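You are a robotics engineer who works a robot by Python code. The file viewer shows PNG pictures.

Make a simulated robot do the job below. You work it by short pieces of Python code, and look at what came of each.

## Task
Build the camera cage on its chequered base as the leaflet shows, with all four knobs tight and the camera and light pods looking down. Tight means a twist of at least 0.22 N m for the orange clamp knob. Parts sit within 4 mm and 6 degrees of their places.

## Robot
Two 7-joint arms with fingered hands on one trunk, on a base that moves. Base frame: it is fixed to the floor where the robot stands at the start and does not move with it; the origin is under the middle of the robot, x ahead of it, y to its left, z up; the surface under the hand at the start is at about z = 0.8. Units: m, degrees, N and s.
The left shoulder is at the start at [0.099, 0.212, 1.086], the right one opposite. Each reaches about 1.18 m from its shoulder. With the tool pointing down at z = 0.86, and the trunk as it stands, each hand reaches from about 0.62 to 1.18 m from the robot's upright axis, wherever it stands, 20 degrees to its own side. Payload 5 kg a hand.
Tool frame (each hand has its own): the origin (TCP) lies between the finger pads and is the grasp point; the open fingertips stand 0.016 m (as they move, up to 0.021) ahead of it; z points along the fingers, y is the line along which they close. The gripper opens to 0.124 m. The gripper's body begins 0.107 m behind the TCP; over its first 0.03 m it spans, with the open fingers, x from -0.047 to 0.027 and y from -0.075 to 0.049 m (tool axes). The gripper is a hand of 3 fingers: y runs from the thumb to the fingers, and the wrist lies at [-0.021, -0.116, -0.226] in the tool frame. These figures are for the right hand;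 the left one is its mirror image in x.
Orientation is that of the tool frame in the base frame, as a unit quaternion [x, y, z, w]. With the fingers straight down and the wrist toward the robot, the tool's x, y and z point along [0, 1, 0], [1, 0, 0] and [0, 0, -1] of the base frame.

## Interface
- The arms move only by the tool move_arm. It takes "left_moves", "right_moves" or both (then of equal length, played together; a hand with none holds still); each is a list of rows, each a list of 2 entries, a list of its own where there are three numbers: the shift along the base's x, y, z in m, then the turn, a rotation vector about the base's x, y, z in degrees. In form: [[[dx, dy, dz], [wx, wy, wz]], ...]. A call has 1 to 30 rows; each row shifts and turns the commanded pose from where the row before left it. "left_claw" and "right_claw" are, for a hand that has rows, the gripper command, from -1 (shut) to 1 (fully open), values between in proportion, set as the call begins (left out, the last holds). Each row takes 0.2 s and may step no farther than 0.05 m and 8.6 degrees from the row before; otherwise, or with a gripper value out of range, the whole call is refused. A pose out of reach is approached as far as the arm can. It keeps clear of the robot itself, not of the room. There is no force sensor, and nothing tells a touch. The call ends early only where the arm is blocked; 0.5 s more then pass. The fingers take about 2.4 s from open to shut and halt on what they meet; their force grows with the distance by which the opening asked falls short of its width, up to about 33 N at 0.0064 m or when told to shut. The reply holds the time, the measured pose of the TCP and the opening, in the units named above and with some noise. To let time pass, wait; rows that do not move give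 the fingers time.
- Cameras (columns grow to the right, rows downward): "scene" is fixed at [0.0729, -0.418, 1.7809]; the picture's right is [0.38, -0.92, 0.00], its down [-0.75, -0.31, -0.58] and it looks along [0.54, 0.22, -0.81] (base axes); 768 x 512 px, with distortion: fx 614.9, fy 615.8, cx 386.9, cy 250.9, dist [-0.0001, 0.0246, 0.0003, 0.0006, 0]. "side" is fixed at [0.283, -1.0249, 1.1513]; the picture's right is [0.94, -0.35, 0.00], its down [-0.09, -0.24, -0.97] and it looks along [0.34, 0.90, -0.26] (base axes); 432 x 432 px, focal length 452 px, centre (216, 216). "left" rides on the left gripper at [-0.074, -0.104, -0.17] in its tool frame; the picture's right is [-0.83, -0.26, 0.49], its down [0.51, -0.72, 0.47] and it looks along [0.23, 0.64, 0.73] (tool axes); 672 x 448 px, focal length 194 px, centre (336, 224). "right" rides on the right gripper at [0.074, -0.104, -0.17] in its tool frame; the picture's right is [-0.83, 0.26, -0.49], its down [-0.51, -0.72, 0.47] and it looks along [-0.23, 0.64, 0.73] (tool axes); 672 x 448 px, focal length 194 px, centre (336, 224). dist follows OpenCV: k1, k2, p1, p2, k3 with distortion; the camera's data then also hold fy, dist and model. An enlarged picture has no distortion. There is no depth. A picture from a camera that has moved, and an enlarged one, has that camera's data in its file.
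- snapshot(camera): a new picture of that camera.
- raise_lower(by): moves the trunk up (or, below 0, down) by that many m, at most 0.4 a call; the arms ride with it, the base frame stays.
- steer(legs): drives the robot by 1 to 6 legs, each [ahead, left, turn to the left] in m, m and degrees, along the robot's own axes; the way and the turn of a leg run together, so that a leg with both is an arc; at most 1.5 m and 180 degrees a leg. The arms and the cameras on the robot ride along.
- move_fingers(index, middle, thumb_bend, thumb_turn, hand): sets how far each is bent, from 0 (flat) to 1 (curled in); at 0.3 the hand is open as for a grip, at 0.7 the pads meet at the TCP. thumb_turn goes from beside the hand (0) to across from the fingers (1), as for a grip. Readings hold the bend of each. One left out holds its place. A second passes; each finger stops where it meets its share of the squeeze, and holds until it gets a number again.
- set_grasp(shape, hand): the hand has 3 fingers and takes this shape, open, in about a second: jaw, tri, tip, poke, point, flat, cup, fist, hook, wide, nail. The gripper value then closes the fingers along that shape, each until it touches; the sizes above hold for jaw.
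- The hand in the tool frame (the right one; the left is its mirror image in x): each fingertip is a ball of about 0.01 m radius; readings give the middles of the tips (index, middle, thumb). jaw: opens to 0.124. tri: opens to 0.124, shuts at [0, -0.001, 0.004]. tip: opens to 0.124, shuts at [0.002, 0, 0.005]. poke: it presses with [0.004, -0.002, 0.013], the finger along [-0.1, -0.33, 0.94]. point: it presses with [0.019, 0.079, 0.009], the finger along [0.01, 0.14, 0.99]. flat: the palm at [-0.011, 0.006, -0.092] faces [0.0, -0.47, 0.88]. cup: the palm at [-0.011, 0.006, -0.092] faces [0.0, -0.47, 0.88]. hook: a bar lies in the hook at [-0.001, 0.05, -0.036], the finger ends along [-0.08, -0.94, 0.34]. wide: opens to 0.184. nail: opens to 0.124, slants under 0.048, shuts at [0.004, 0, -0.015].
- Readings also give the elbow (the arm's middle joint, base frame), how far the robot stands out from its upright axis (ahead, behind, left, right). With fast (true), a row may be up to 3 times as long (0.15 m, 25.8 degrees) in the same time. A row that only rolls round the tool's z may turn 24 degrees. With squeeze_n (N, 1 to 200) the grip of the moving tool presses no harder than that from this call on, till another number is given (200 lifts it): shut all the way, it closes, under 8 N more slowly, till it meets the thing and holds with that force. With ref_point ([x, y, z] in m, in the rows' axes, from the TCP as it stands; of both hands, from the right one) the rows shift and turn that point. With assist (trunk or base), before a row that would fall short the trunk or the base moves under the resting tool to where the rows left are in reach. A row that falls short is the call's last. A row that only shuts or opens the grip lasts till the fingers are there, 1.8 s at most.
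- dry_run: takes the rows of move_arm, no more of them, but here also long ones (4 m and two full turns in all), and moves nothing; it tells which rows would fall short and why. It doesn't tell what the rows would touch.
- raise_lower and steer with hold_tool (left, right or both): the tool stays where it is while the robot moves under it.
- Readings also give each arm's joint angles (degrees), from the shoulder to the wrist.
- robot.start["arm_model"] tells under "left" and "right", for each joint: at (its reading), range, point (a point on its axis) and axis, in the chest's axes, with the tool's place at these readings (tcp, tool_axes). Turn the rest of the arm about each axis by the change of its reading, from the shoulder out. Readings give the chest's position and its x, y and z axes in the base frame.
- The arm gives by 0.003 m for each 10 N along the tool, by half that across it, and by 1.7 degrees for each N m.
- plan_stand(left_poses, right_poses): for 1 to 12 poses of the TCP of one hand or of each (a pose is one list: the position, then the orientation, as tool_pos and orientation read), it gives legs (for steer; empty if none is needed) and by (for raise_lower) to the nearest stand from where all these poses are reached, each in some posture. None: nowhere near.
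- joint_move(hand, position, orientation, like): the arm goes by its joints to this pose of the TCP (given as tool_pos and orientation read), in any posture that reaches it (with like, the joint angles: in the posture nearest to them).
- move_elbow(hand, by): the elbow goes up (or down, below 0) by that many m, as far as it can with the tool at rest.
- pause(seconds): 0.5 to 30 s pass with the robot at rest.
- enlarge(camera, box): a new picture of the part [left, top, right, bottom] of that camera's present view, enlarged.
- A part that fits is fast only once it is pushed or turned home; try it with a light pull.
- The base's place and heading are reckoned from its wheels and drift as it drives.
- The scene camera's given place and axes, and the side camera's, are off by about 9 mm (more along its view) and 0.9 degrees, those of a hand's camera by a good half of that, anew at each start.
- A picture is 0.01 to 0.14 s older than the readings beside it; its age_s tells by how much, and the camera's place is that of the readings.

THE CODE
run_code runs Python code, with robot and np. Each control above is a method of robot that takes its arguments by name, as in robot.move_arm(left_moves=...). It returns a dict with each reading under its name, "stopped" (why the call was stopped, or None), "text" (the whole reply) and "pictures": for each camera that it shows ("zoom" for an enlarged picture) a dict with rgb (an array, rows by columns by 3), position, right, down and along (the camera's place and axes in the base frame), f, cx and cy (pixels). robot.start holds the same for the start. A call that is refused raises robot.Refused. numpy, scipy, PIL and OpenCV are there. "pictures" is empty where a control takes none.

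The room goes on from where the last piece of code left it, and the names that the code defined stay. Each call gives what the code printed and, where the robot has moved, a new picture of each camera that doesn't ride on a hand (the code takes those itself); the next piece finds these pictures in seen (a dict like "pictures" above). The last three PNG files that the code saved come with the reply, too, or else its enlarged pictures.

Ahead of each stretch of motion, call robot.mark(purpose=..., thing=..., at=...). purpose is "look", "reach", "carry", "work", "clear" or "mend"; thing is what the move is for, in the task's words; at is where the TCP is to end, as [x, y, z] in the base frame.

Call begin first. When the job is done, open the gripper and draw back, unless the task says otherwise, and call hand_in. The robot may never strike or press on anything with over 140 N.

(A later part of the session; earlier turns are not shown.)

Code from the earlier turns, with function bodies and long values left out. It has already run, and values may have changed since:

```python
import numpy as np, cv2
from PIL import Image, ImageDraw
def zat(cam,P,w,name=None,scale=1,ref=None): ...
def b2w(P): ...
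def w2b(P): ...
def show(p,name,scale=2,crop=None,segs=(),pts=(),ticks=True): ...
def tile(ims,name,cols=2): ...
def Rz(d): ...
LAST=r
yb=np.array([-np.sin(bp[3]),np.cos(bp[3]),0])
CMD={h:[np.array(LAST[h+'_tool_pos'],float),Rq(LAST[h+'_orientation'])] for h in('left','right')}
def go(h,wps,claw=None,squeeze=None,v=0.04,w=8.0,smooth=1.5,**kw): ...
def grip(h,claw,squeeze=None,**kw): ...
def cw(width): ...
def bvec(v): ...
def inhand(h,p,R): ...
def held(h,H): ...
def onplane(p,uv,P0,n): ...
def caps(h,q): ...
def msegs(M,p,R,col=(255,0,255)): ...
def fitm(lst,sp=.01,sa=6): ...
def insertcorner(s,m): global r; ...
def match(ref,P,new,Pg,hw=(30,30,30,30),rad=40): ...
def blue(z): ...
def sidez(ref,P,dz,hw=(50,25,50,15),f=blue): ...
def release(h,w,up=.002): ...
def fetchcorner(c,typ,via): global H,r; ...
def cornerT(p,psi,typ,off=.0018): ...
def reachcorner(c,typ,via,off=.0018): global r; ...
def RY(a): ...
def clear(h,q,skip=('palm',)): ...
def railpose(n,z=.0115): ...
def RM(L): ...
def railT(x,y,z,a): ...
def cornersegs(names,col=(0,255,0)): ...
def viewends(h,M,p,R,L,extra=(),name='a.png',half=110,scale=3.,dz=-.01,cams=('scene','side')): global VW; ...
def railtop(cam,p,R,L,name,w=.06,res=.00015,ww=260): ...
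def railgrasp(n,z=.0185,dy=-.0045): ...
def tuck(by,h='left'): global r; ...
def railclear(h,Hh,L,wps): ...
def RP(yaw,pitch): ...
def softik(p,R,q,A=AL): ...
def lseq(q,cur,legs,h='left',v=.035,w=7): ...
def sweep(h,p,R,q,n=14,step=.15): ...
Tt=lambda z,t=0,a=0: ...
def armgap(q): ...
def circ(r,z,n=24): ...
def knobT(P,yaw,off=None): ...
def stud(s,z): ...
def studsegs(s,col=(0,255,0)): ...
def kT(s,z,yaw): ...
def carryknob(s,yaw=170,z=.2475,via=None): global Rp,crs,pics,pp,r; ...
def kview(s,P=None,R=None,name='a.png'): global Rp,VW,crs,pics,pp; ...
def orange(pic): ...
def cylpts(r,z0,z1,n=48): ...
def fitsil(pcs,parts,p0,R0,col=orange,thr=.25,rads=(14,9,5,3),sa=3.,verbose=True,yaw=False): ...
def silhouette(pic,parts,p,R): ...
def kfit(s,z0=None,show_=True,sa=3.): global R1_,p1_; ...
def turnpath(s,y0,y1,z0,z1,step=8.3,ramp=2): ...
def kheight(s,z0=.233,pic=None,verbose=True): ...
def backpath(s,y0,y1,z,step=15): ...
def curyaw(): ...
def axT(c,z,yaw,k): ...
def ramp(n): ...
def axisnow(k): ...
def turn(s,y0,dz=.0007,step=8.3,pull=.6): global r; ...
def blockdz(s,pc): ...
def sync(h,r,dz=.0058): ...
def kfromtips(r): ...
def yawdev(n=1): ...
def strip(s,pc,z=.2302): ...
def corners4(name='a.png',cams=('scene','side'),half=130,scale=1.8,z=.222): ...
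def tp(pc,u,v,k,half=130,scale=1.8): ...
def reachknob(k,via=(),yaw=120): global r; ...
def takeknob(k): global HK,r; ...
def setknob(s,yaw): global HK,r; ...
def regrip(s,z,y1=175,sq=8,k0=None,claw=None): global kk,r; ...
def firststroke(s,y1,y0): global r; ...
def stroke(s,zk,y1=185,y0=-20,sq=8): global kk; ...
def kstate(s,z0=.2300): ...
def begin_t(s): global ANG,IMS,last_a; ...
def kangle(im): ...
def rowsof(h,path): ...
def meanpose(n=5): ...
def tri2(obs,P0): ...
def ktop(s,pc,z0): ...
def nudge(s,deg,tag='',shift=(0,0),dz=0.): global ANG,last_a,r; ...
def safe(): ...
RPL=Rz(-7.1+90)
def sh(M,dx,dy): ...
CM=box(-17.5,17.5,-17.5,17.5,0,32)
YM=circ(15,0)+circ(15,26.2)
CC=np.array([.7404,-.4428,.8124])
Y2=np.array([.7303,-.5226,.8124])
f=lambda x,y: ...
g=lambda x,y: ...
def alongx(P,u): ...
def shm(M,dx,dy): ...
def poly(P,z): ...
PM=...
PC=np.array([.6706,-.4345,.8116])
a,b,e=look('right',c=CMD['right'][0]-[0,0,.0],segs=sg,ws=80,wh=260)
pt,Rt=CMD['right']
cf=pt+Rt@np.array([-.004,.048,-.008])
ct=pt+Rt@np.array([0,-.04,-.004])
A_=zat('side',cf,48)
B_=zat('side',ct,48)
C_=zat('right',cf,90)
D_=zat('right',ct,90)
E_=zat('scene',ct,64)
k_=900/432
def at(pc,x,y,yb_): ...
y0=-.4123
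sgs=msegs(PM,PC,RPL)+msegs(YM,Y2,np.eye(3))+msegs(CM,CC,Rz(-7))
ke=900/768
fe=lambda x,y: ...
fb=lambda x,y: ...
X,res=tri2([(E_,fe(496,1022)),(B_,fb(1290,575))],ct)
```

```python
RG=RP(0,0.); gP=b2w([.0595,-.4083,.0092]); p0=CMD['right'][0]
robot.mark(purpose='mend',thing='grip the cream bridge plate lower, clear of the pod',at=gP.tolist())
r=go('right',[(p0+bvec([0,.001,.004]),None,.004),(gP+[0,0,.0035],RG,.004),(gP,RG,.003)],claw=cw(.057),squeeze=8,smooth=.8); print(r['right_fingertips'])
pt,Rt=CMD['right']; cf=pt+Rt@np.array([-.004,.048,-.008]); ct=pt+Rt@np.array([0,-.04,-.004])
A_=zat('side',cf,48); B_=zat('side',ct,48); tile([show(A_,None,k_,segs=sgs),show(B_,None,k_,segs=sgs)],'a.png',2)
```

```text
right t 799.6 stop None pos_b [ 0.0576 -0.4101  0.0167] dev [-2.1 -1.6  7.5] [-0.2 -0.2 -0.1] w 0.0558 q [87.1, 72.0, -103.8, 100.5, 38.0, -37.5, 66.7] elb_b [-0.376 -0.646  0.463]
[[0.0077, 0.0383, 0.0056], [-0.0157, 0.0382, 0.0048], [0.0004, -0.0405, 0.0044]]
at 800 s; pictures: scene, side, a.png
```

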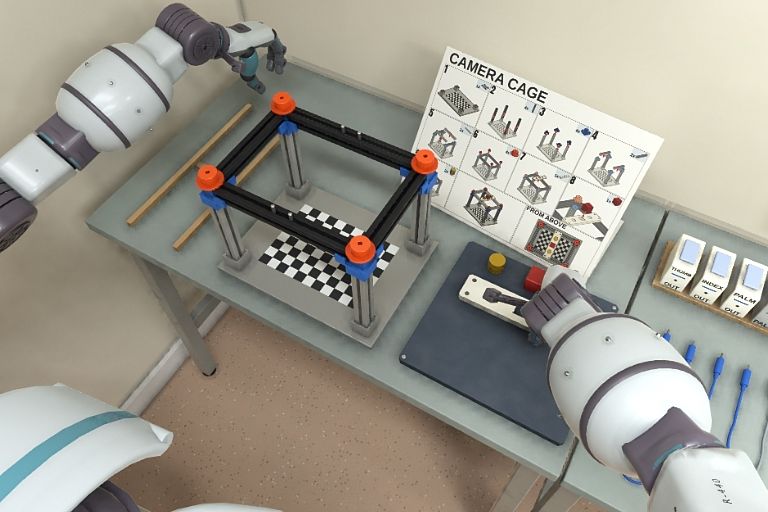

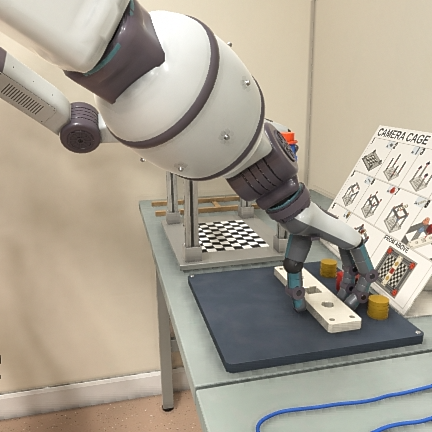

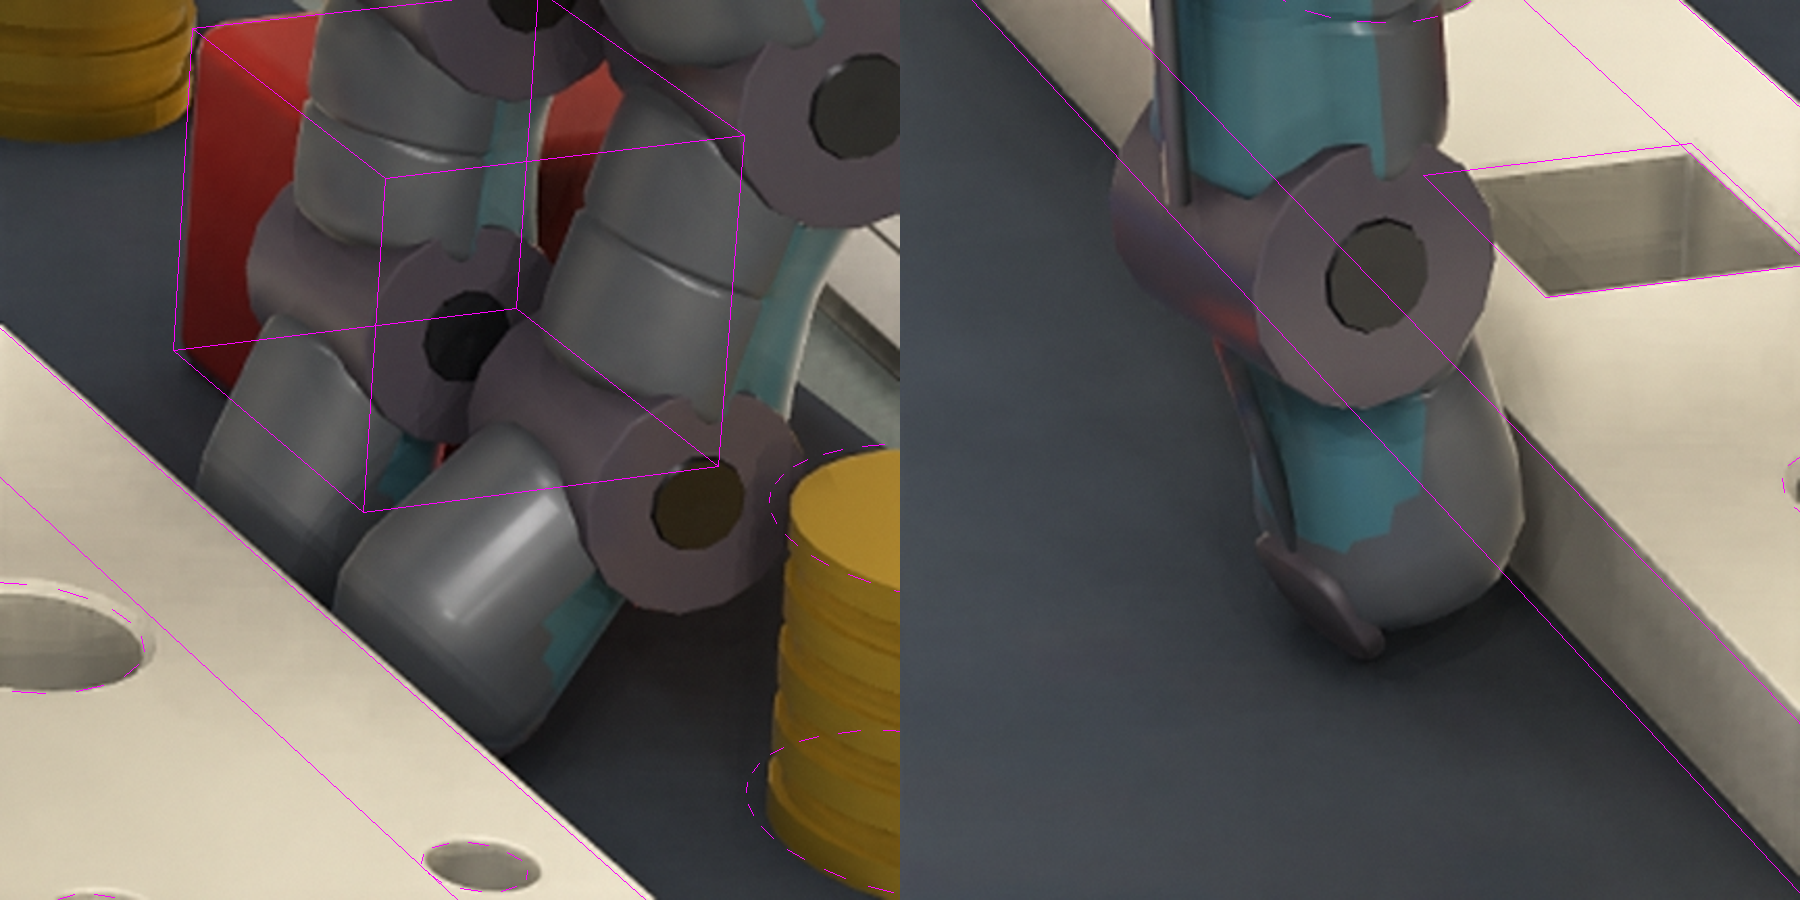

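```python
r=grip('right',cw(.040),squeeze=10); print(r['right_fingertips'])
A_=zat('side',cf,48); B_=zat('side',ct,48); tile([show(A_,None,k_,segs=sgs),show(B_,None,k_,segs=sgs)],'a.png',2)
```

```text
right t 800.3 stop None pos_b [ 0.0578 -0.4099  0.0169] dev [-1.9 -1.4  7.7] [-0.  -0.2 -0.1] w 0.0454 q [87.2, 72.0, -103.8, 100.5, 38.1, -37.5, 66.5] elb_b [-0.376 -0.646  0.463]
[[0.0087, 0.0316, 0.0046], [-0.0153, 0.0315, 0.0049], [0.0005, -0.035, 0.0038]]
at 800 s; pictures: scene, side, a.png
```

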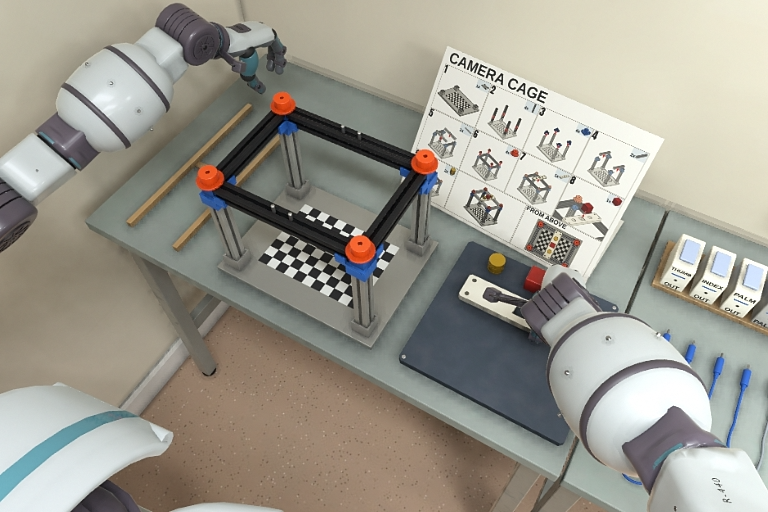

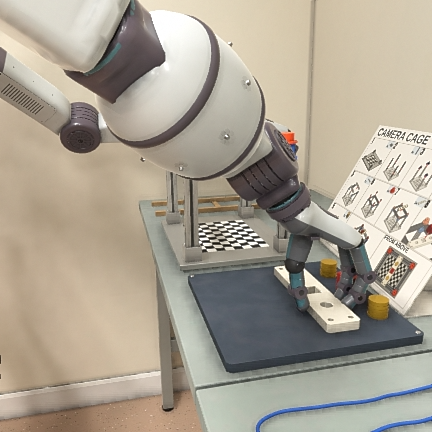

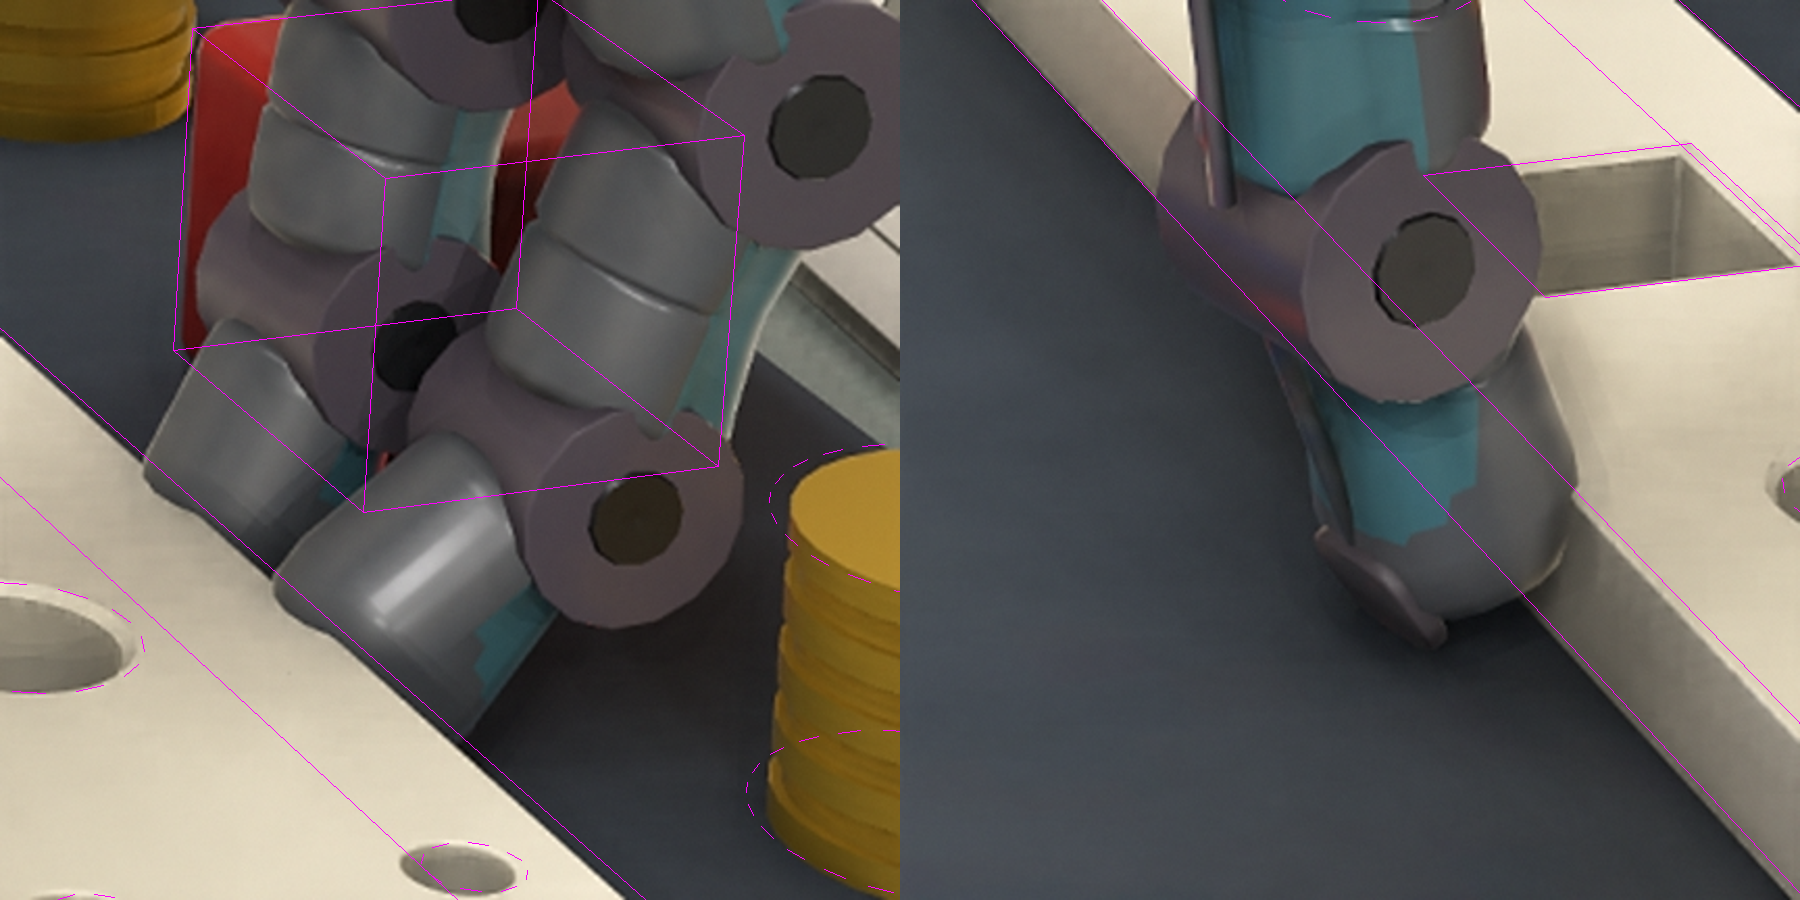

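```python
p0,R0=CMD['right']
HP=inhand('right',PC+bvec([-.001,0,-.0018]),RPL)
robot.mark(purpose='carry',thing='cream bridge plate onto the rail pins',at=b2w([.039,0,.24]).tolist())
r=go('right',[(p0+[0,0,.008],R0,.004),(p0+[0,0,.022],R0,.008)],smooth=1); print(r['right_fingertips'])
pp,Rp=held('right',HP); a=zat('scene',pp,170); b=zat('side',pp,130); e=zat('right',pp,300)
sg=msegs(PM,pp,Rp); show(b,'a.png',2.6,segs=sg); tile([show(a,None,1.2,segs=sg),show(e,None,1.37,segs=sg)],'b.png',2)
```

```text
right t 801.8 stop None pos_b [ 0.0582 -0.4097  0.0386] dev [-1.5 -1.3  7.4] [-0.3 -0.2 -0.1] w 0.0433 q [90.8, 73.2, -105.5, 102.4, 40.0, -38.8, 65.3] elb_b [-0.38  -0.652  0.478]
[[0.0085, 0.0287, 0.0042], [-0.0148, 0.0304, 0.0041], [0.0003, -0.0318, 0.0032]]
at 802 s; pictures: scene, side, a.png, b.png
```

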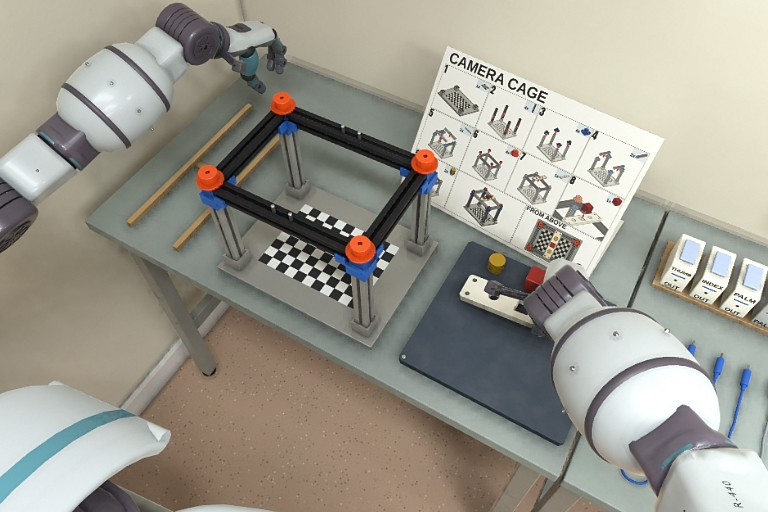

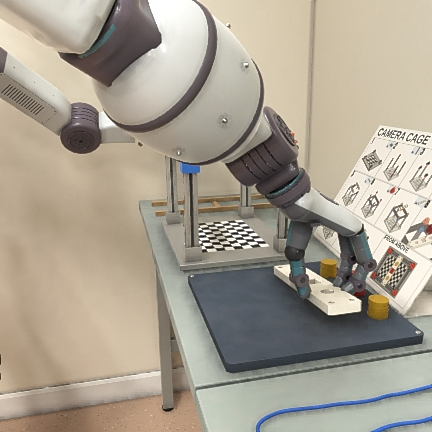

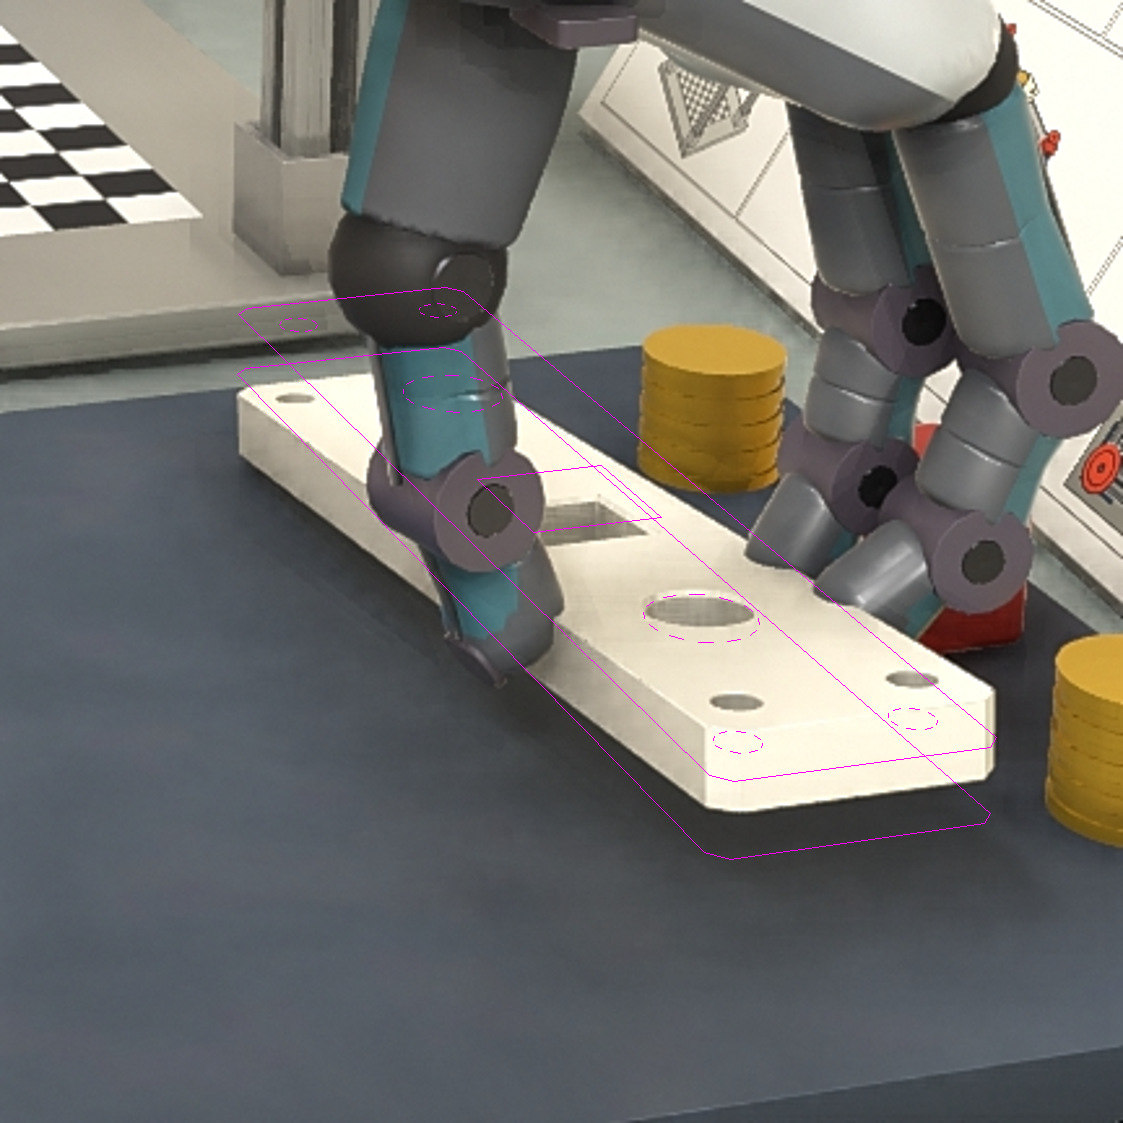

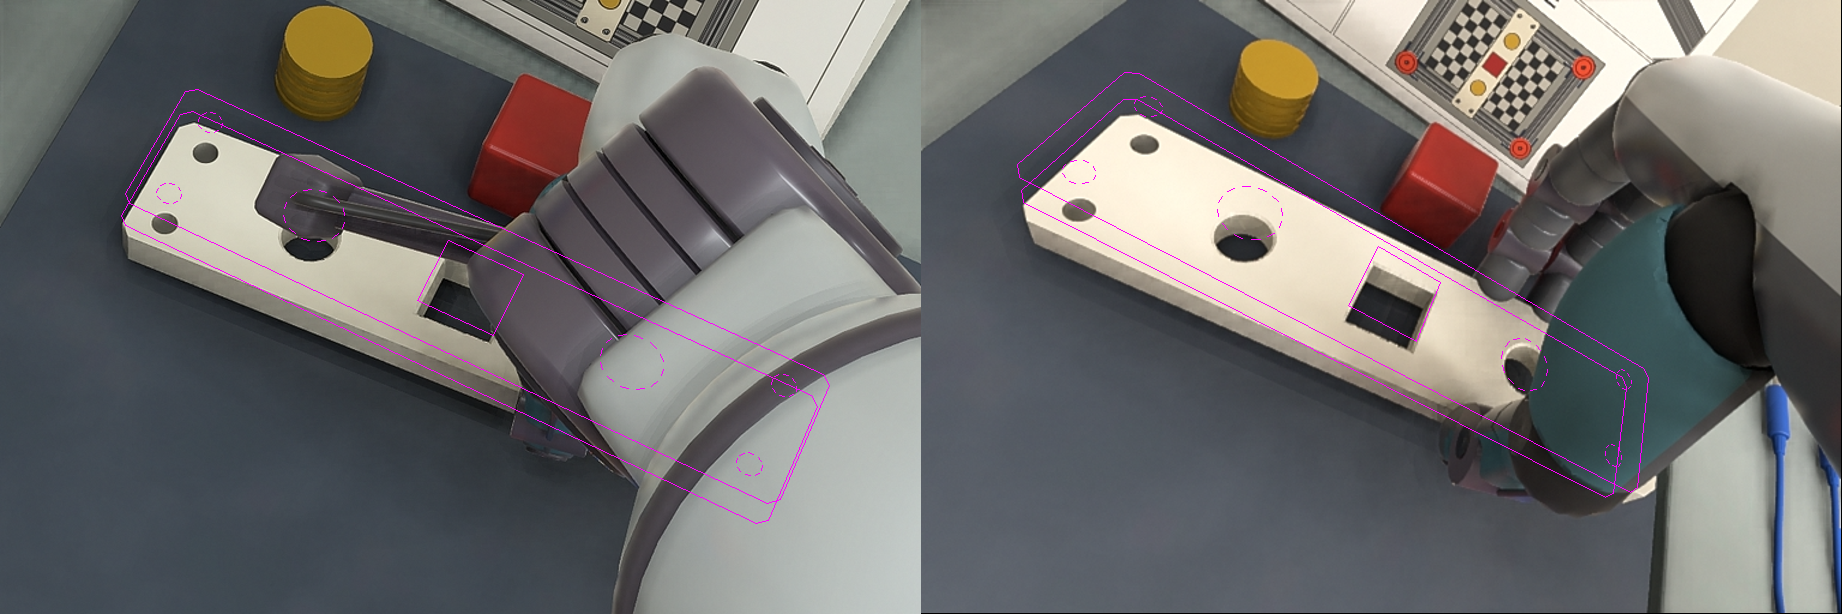

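```python
pt,Rt=CMD['right']; cf=pt+Rt@np.array([-.004,.038,-.006]); ct=pt+Rt@np.array([0,-.034,-.004])
A_=zat('side',cf,48); B_=zat('side',ct,48); tile([show(A_,None,k_),show(B_,None,k_)],'a.png',2)
C_=zat('right',cf,80); D_=zat('right',ct,80)
st=robot.start['pictures']
tile([Image.fromarray(x['rgb']).resize((900,600),Image.BICUBIC) for x in(C_,D_,st['right'],st['scene'])],'b.png',2)
a=robot.snapshot(camera='scene')['pictures']['scene']; a['cam']='scene'
for n,u in(('near-left',(400,356)),('near-right',(561,439)),('far-right',(621,303)),('far-left',(472,240))): print(n,np.round(w2b(onplane(a,np.array(u,float),b2w([0,0,-.001]),np.array([0,0,1.]))),3))
print({k:v for k,v in robot.start.items() if k.startswith('right') })
```

```text
near-left [-0.119 -0.223 -0.001]
near-right [-0.117 -0.514 -0.001]
far-right [ 0.173 -0.521 -0.001]
far-left [ 0.167 -0.225 -0.001]
{'right_tool_pos': [0.609, -0.5693, 1.0968], 'right_orientation': [0.708, 0.707, 0.0, -0.001], 'right_grip_width': 0.1235, 'right_shape': 'jaw', 'right_bend': [0.3, 0.3, 0.3, 0.97], 'right_fingertips': [[0.0093, 0.0709, 0.0034], [-0.0164, 0.0718, 0.0051], [0.0005, -0.0726, 0.0015]], 'right_joint angles': [36.2, 88.0, 32.4, 108.9, 86.9, -86.1, 17.8], 'right_elbow': [0.1278, -0.6899, 1.091]}
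at 802 s; pictures: a.png, b.png
```

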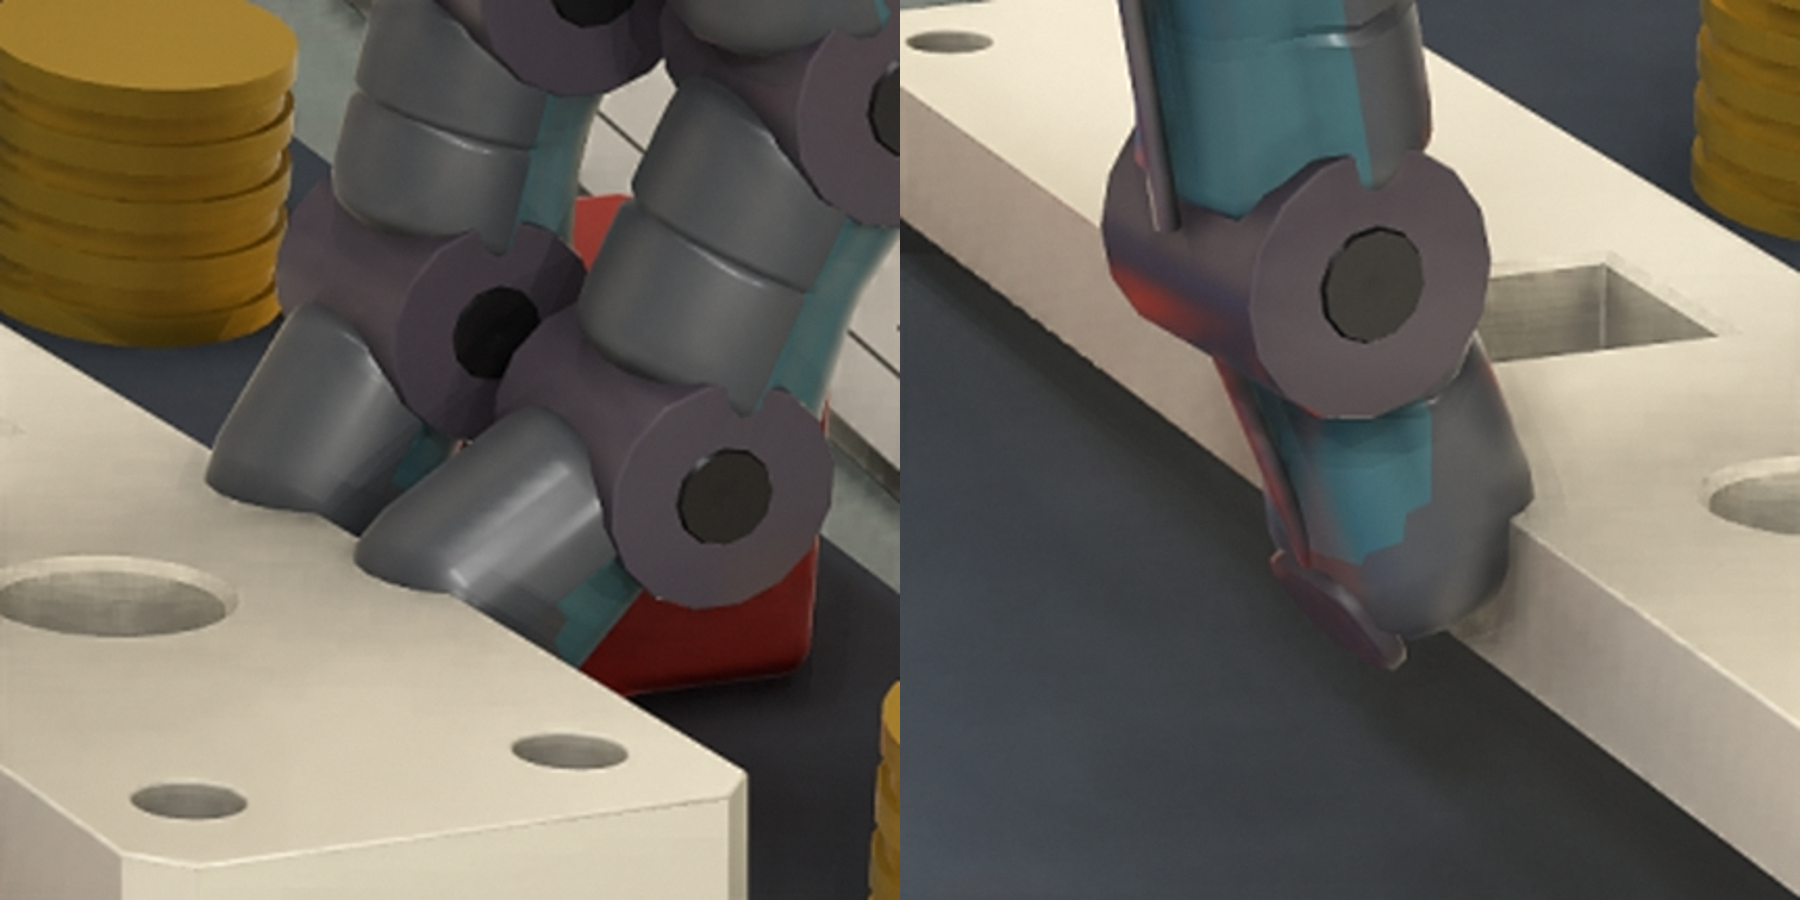

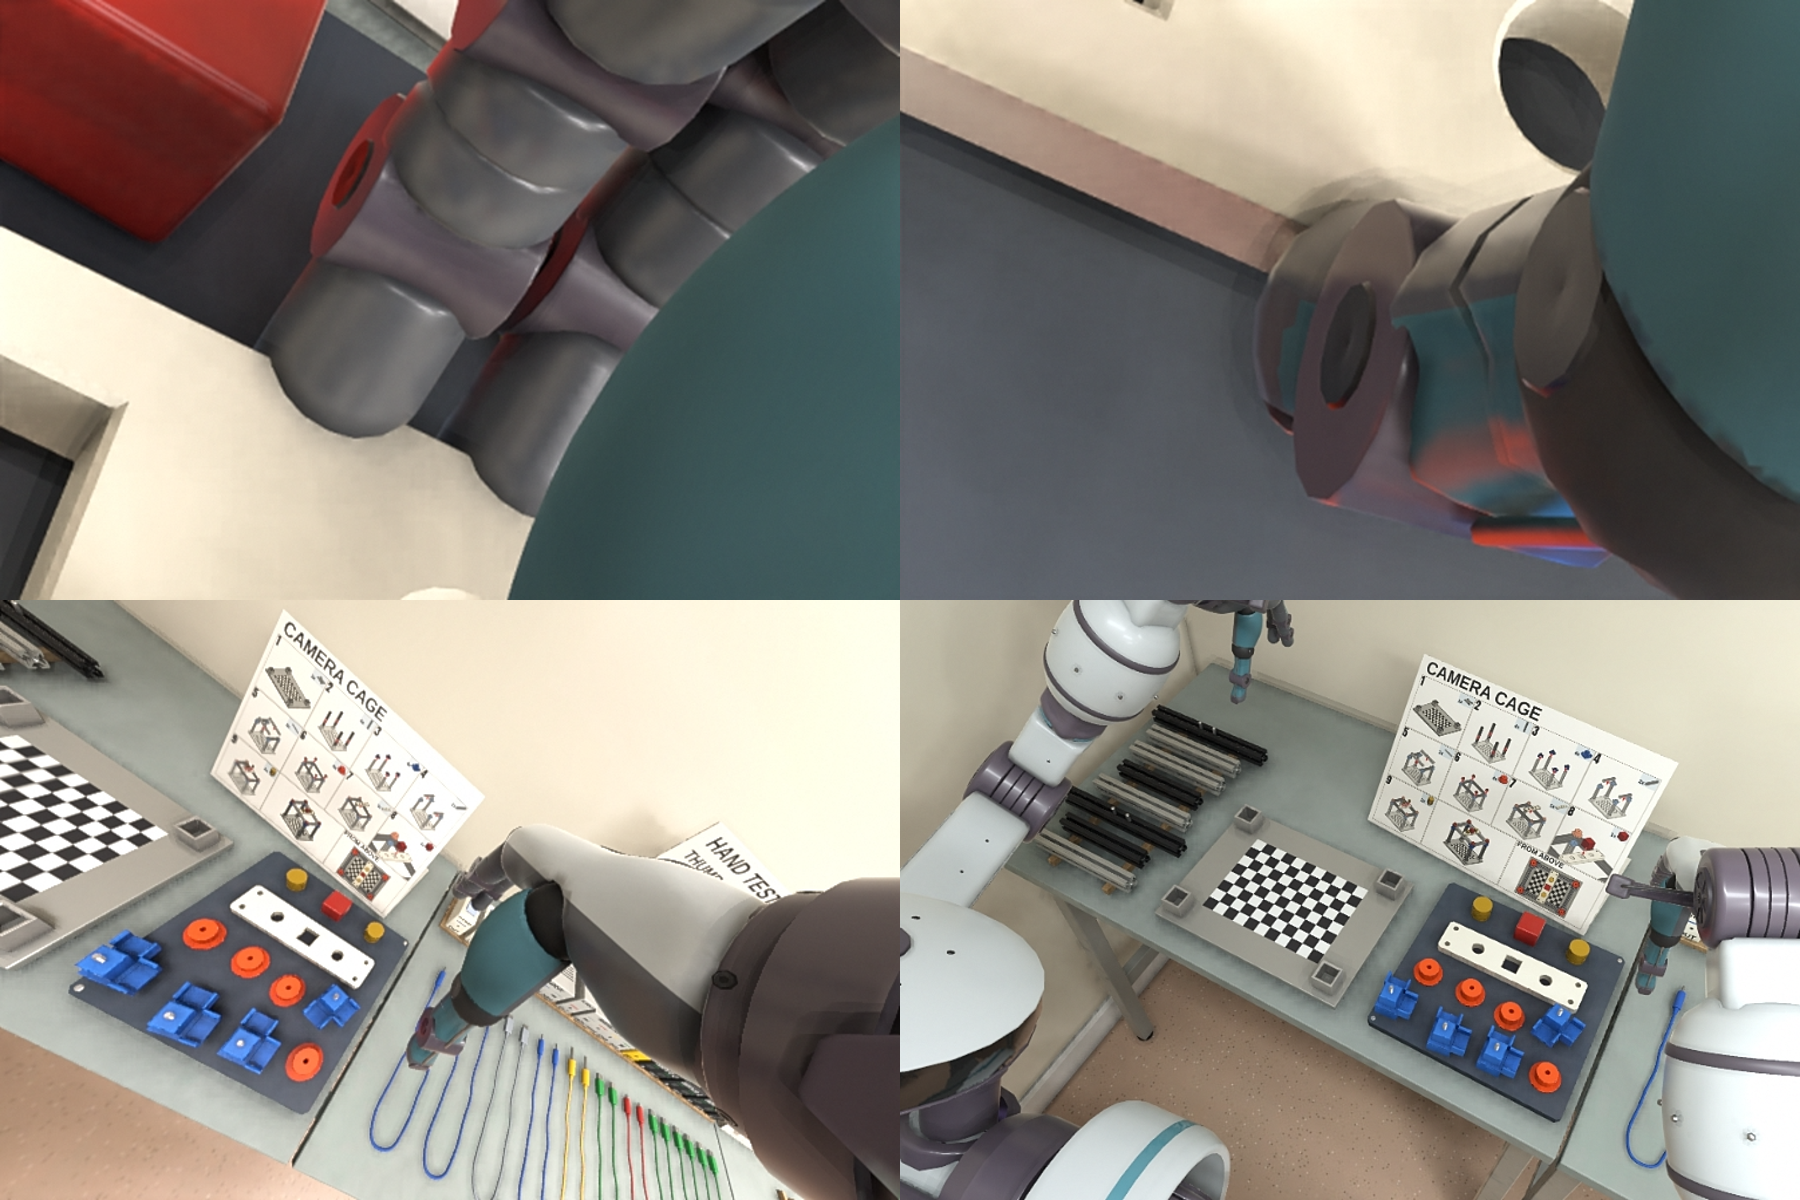

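```python
p0,R0=CMD['right']; g1=gP+bvec([-.022,0,.0012])
robot.mark(purpose='mend',thing='set the cream bridge plate down clear of the cube',at=g1.tolist())
r=go('right',[(gP+bvec([-.004,0,.006]),R0,.008),(gP+bvec([-.020,0,.0035]),R0,.006),(g1,R0,.003)],smooth=1); print(r['right_fingertips'])
pp=PC+bvec([-.023,0,0]); Rp=RPL; a=zat('scene',pp,170); b=zat('side',pp,130); e=zat('right',pp,300)
sg=msegs(PM,pp,Rp); show(b,'a.png',2.6,segs=sg); tile([show(a,None,1.2,segs=sg),show(e,None,1.37,segs=sg)],'b.png',2)
```

```text
right t 803.7 stop None pos_b [ 0.0367 -0.4103  0.0166] dev [-1.1 -1.9  6.2] [-0.1 -0.1 -0.1] w 0.0433 q [87.7, 74.0, -105.0, 103.9, 35.6, -38.3, 69.0] elb_b [-0.389 -0.654  0.467]
[[0.0085, 0.0287, 0.0042], [-0.0148, 0.0304, 0.0041], [0.0003, -0.0318, 0.0032]]
at 804 s; pictures: scene, side, a.png, b.png
```

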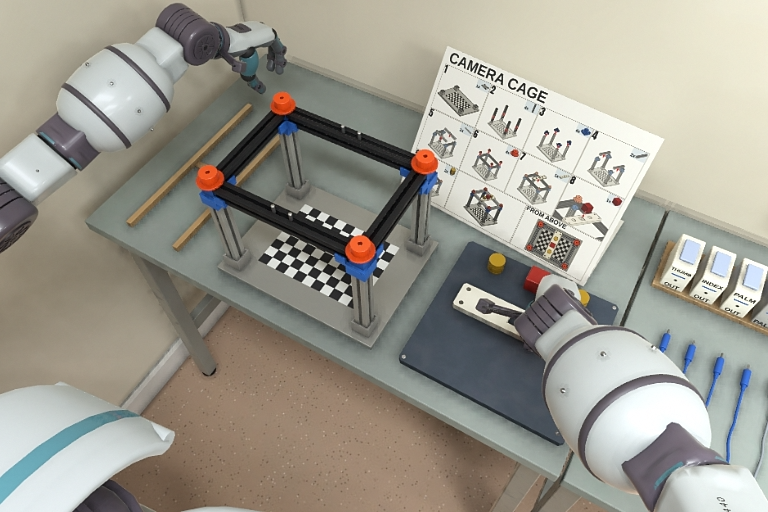

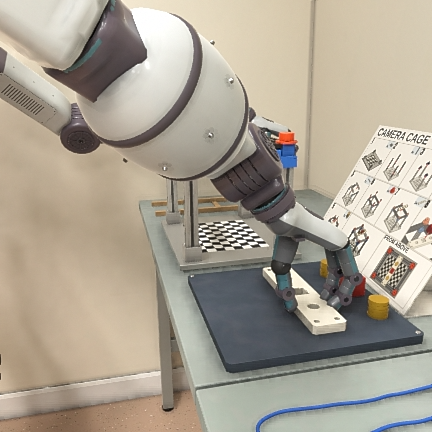

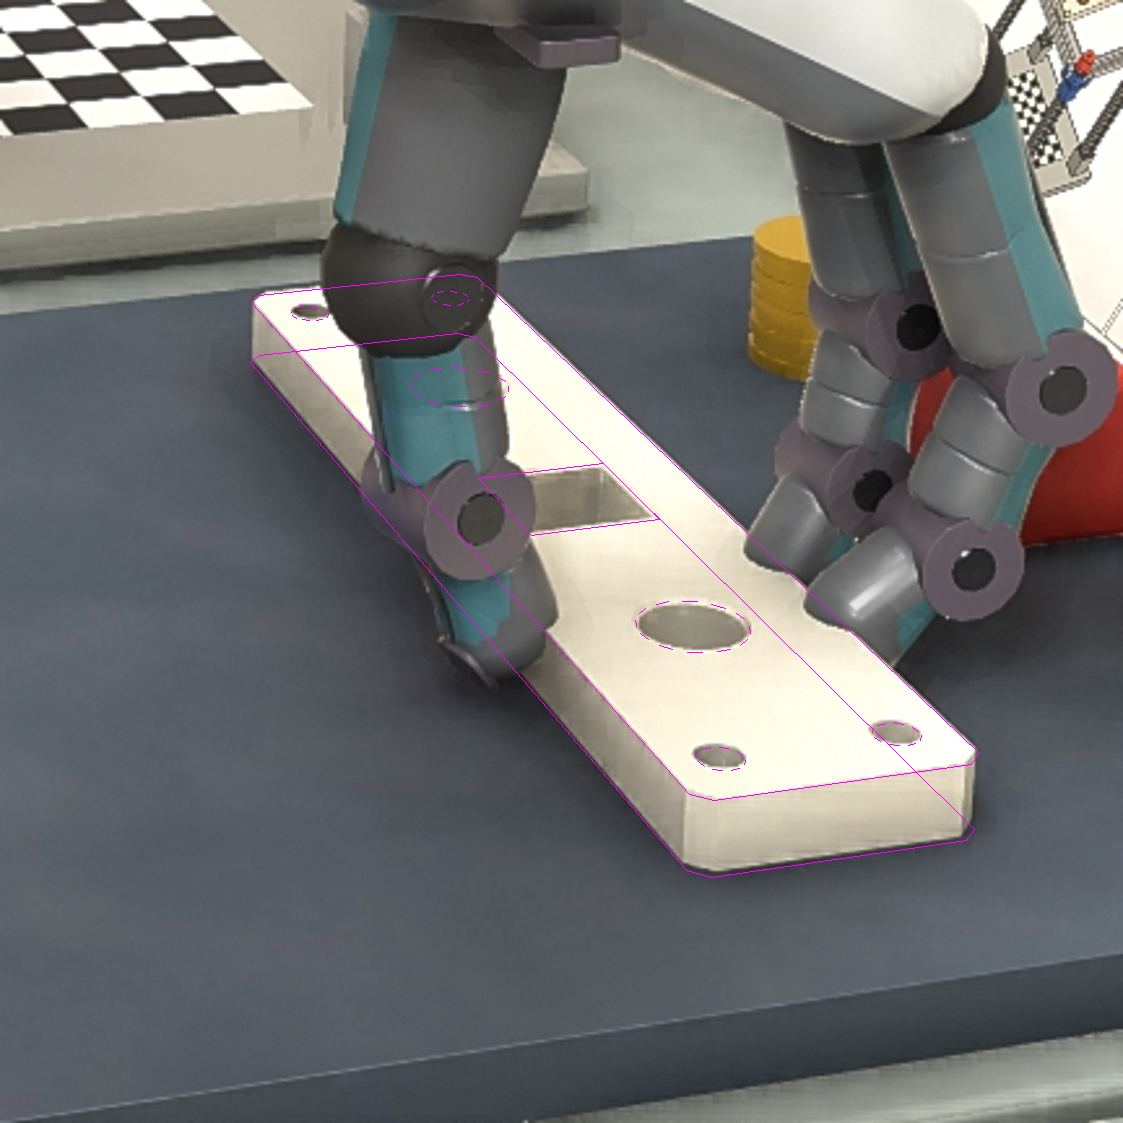

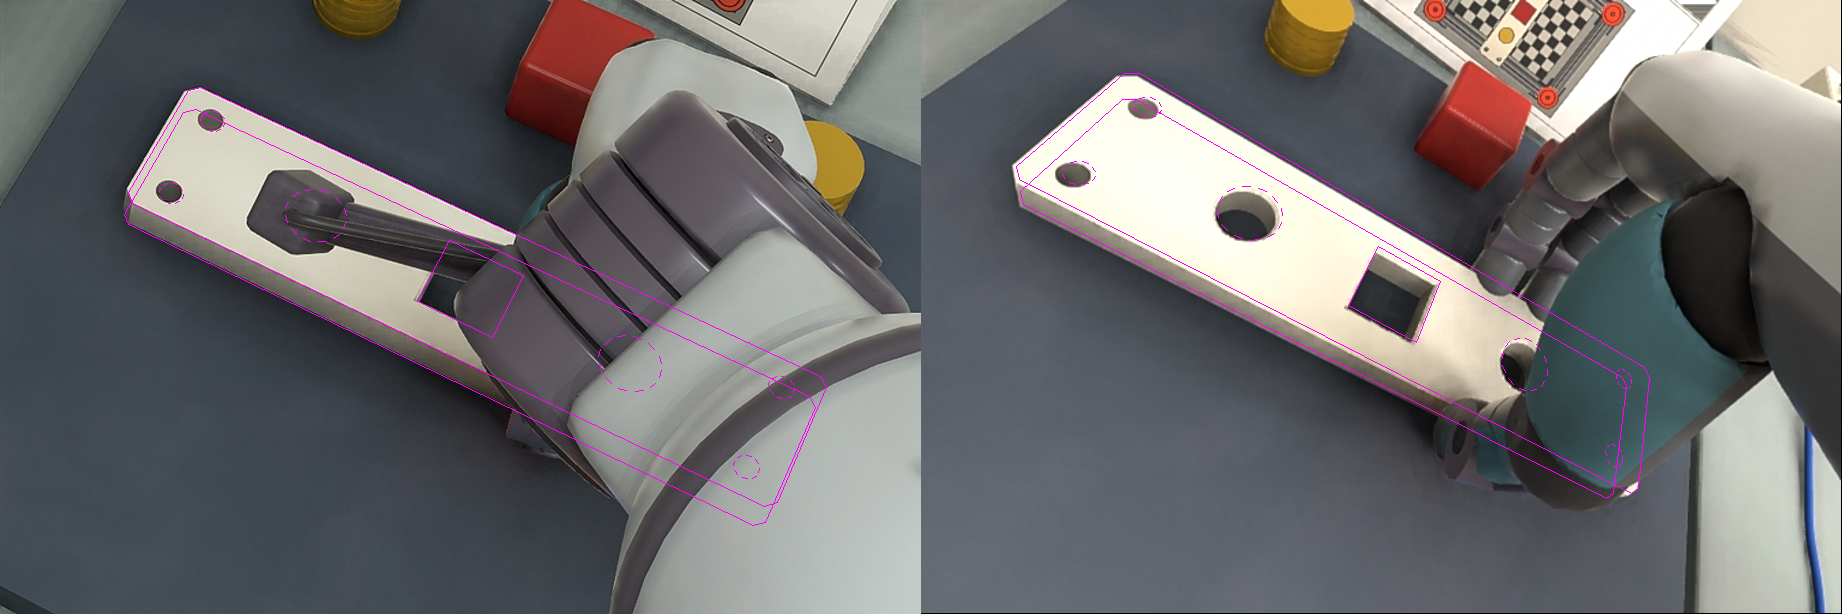

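```python
PC2=PC+bvec([-.023,0,0]); p0,R0=CMD['right']; g2=b2w([.0365,-.3658,.0080])
robot.mark(purpose='reach',thing='cream bridge plate, at its middle',at=g2.tolist())
r=go('right',[(p0+[0,0,.001],R0,.002,2),(p0+bvec([-.0005,.004,.005]),R0,.006),(g2+bvec([0,-.003,.007]),R0,.02),(g2,R0,.004)],claw=cw(.060),squeeze=8,smooth=1); print(r['right_fingertips'])
pt,Rt=CMD['right']; cf=pt+Rt@np.array([-.004,.045,-.008]); ct=pt+Rt@np.array([0,-.038,-.004])
A_=zat('side',cf,48); B_=zat('side',ct,48); tile([show(A_,None,k_,segs=sg),show(B_,None,k_,segs=sg)],'a.png',2)
a=zat('scene',pt,128); e=zat('right',pt,220); tile([show(a,None,1.2,segs=sg),show(e,None,1.37,segs=sg)],'b.png',2)
```

```text
right t 806.7 stop None pos_b [ 0.0351 -0.367   0.017 ] dev [-1.6 -1.   9. ] [-0.2 -0.2 -0.1] w 0.0586 q [86.2, 71.2, -103.2, 106.1, 33.0, -42.5, 72.8] elb_b [-0.367 -0.646  0.458]
[[0.0076, 0.0391, 0.0051], [-0.015, 0.0391, 0.0046], [-0.0014, -0.0413, 0.0031]]
at 807 s; pictures: scene, side, a.png, b.png
```

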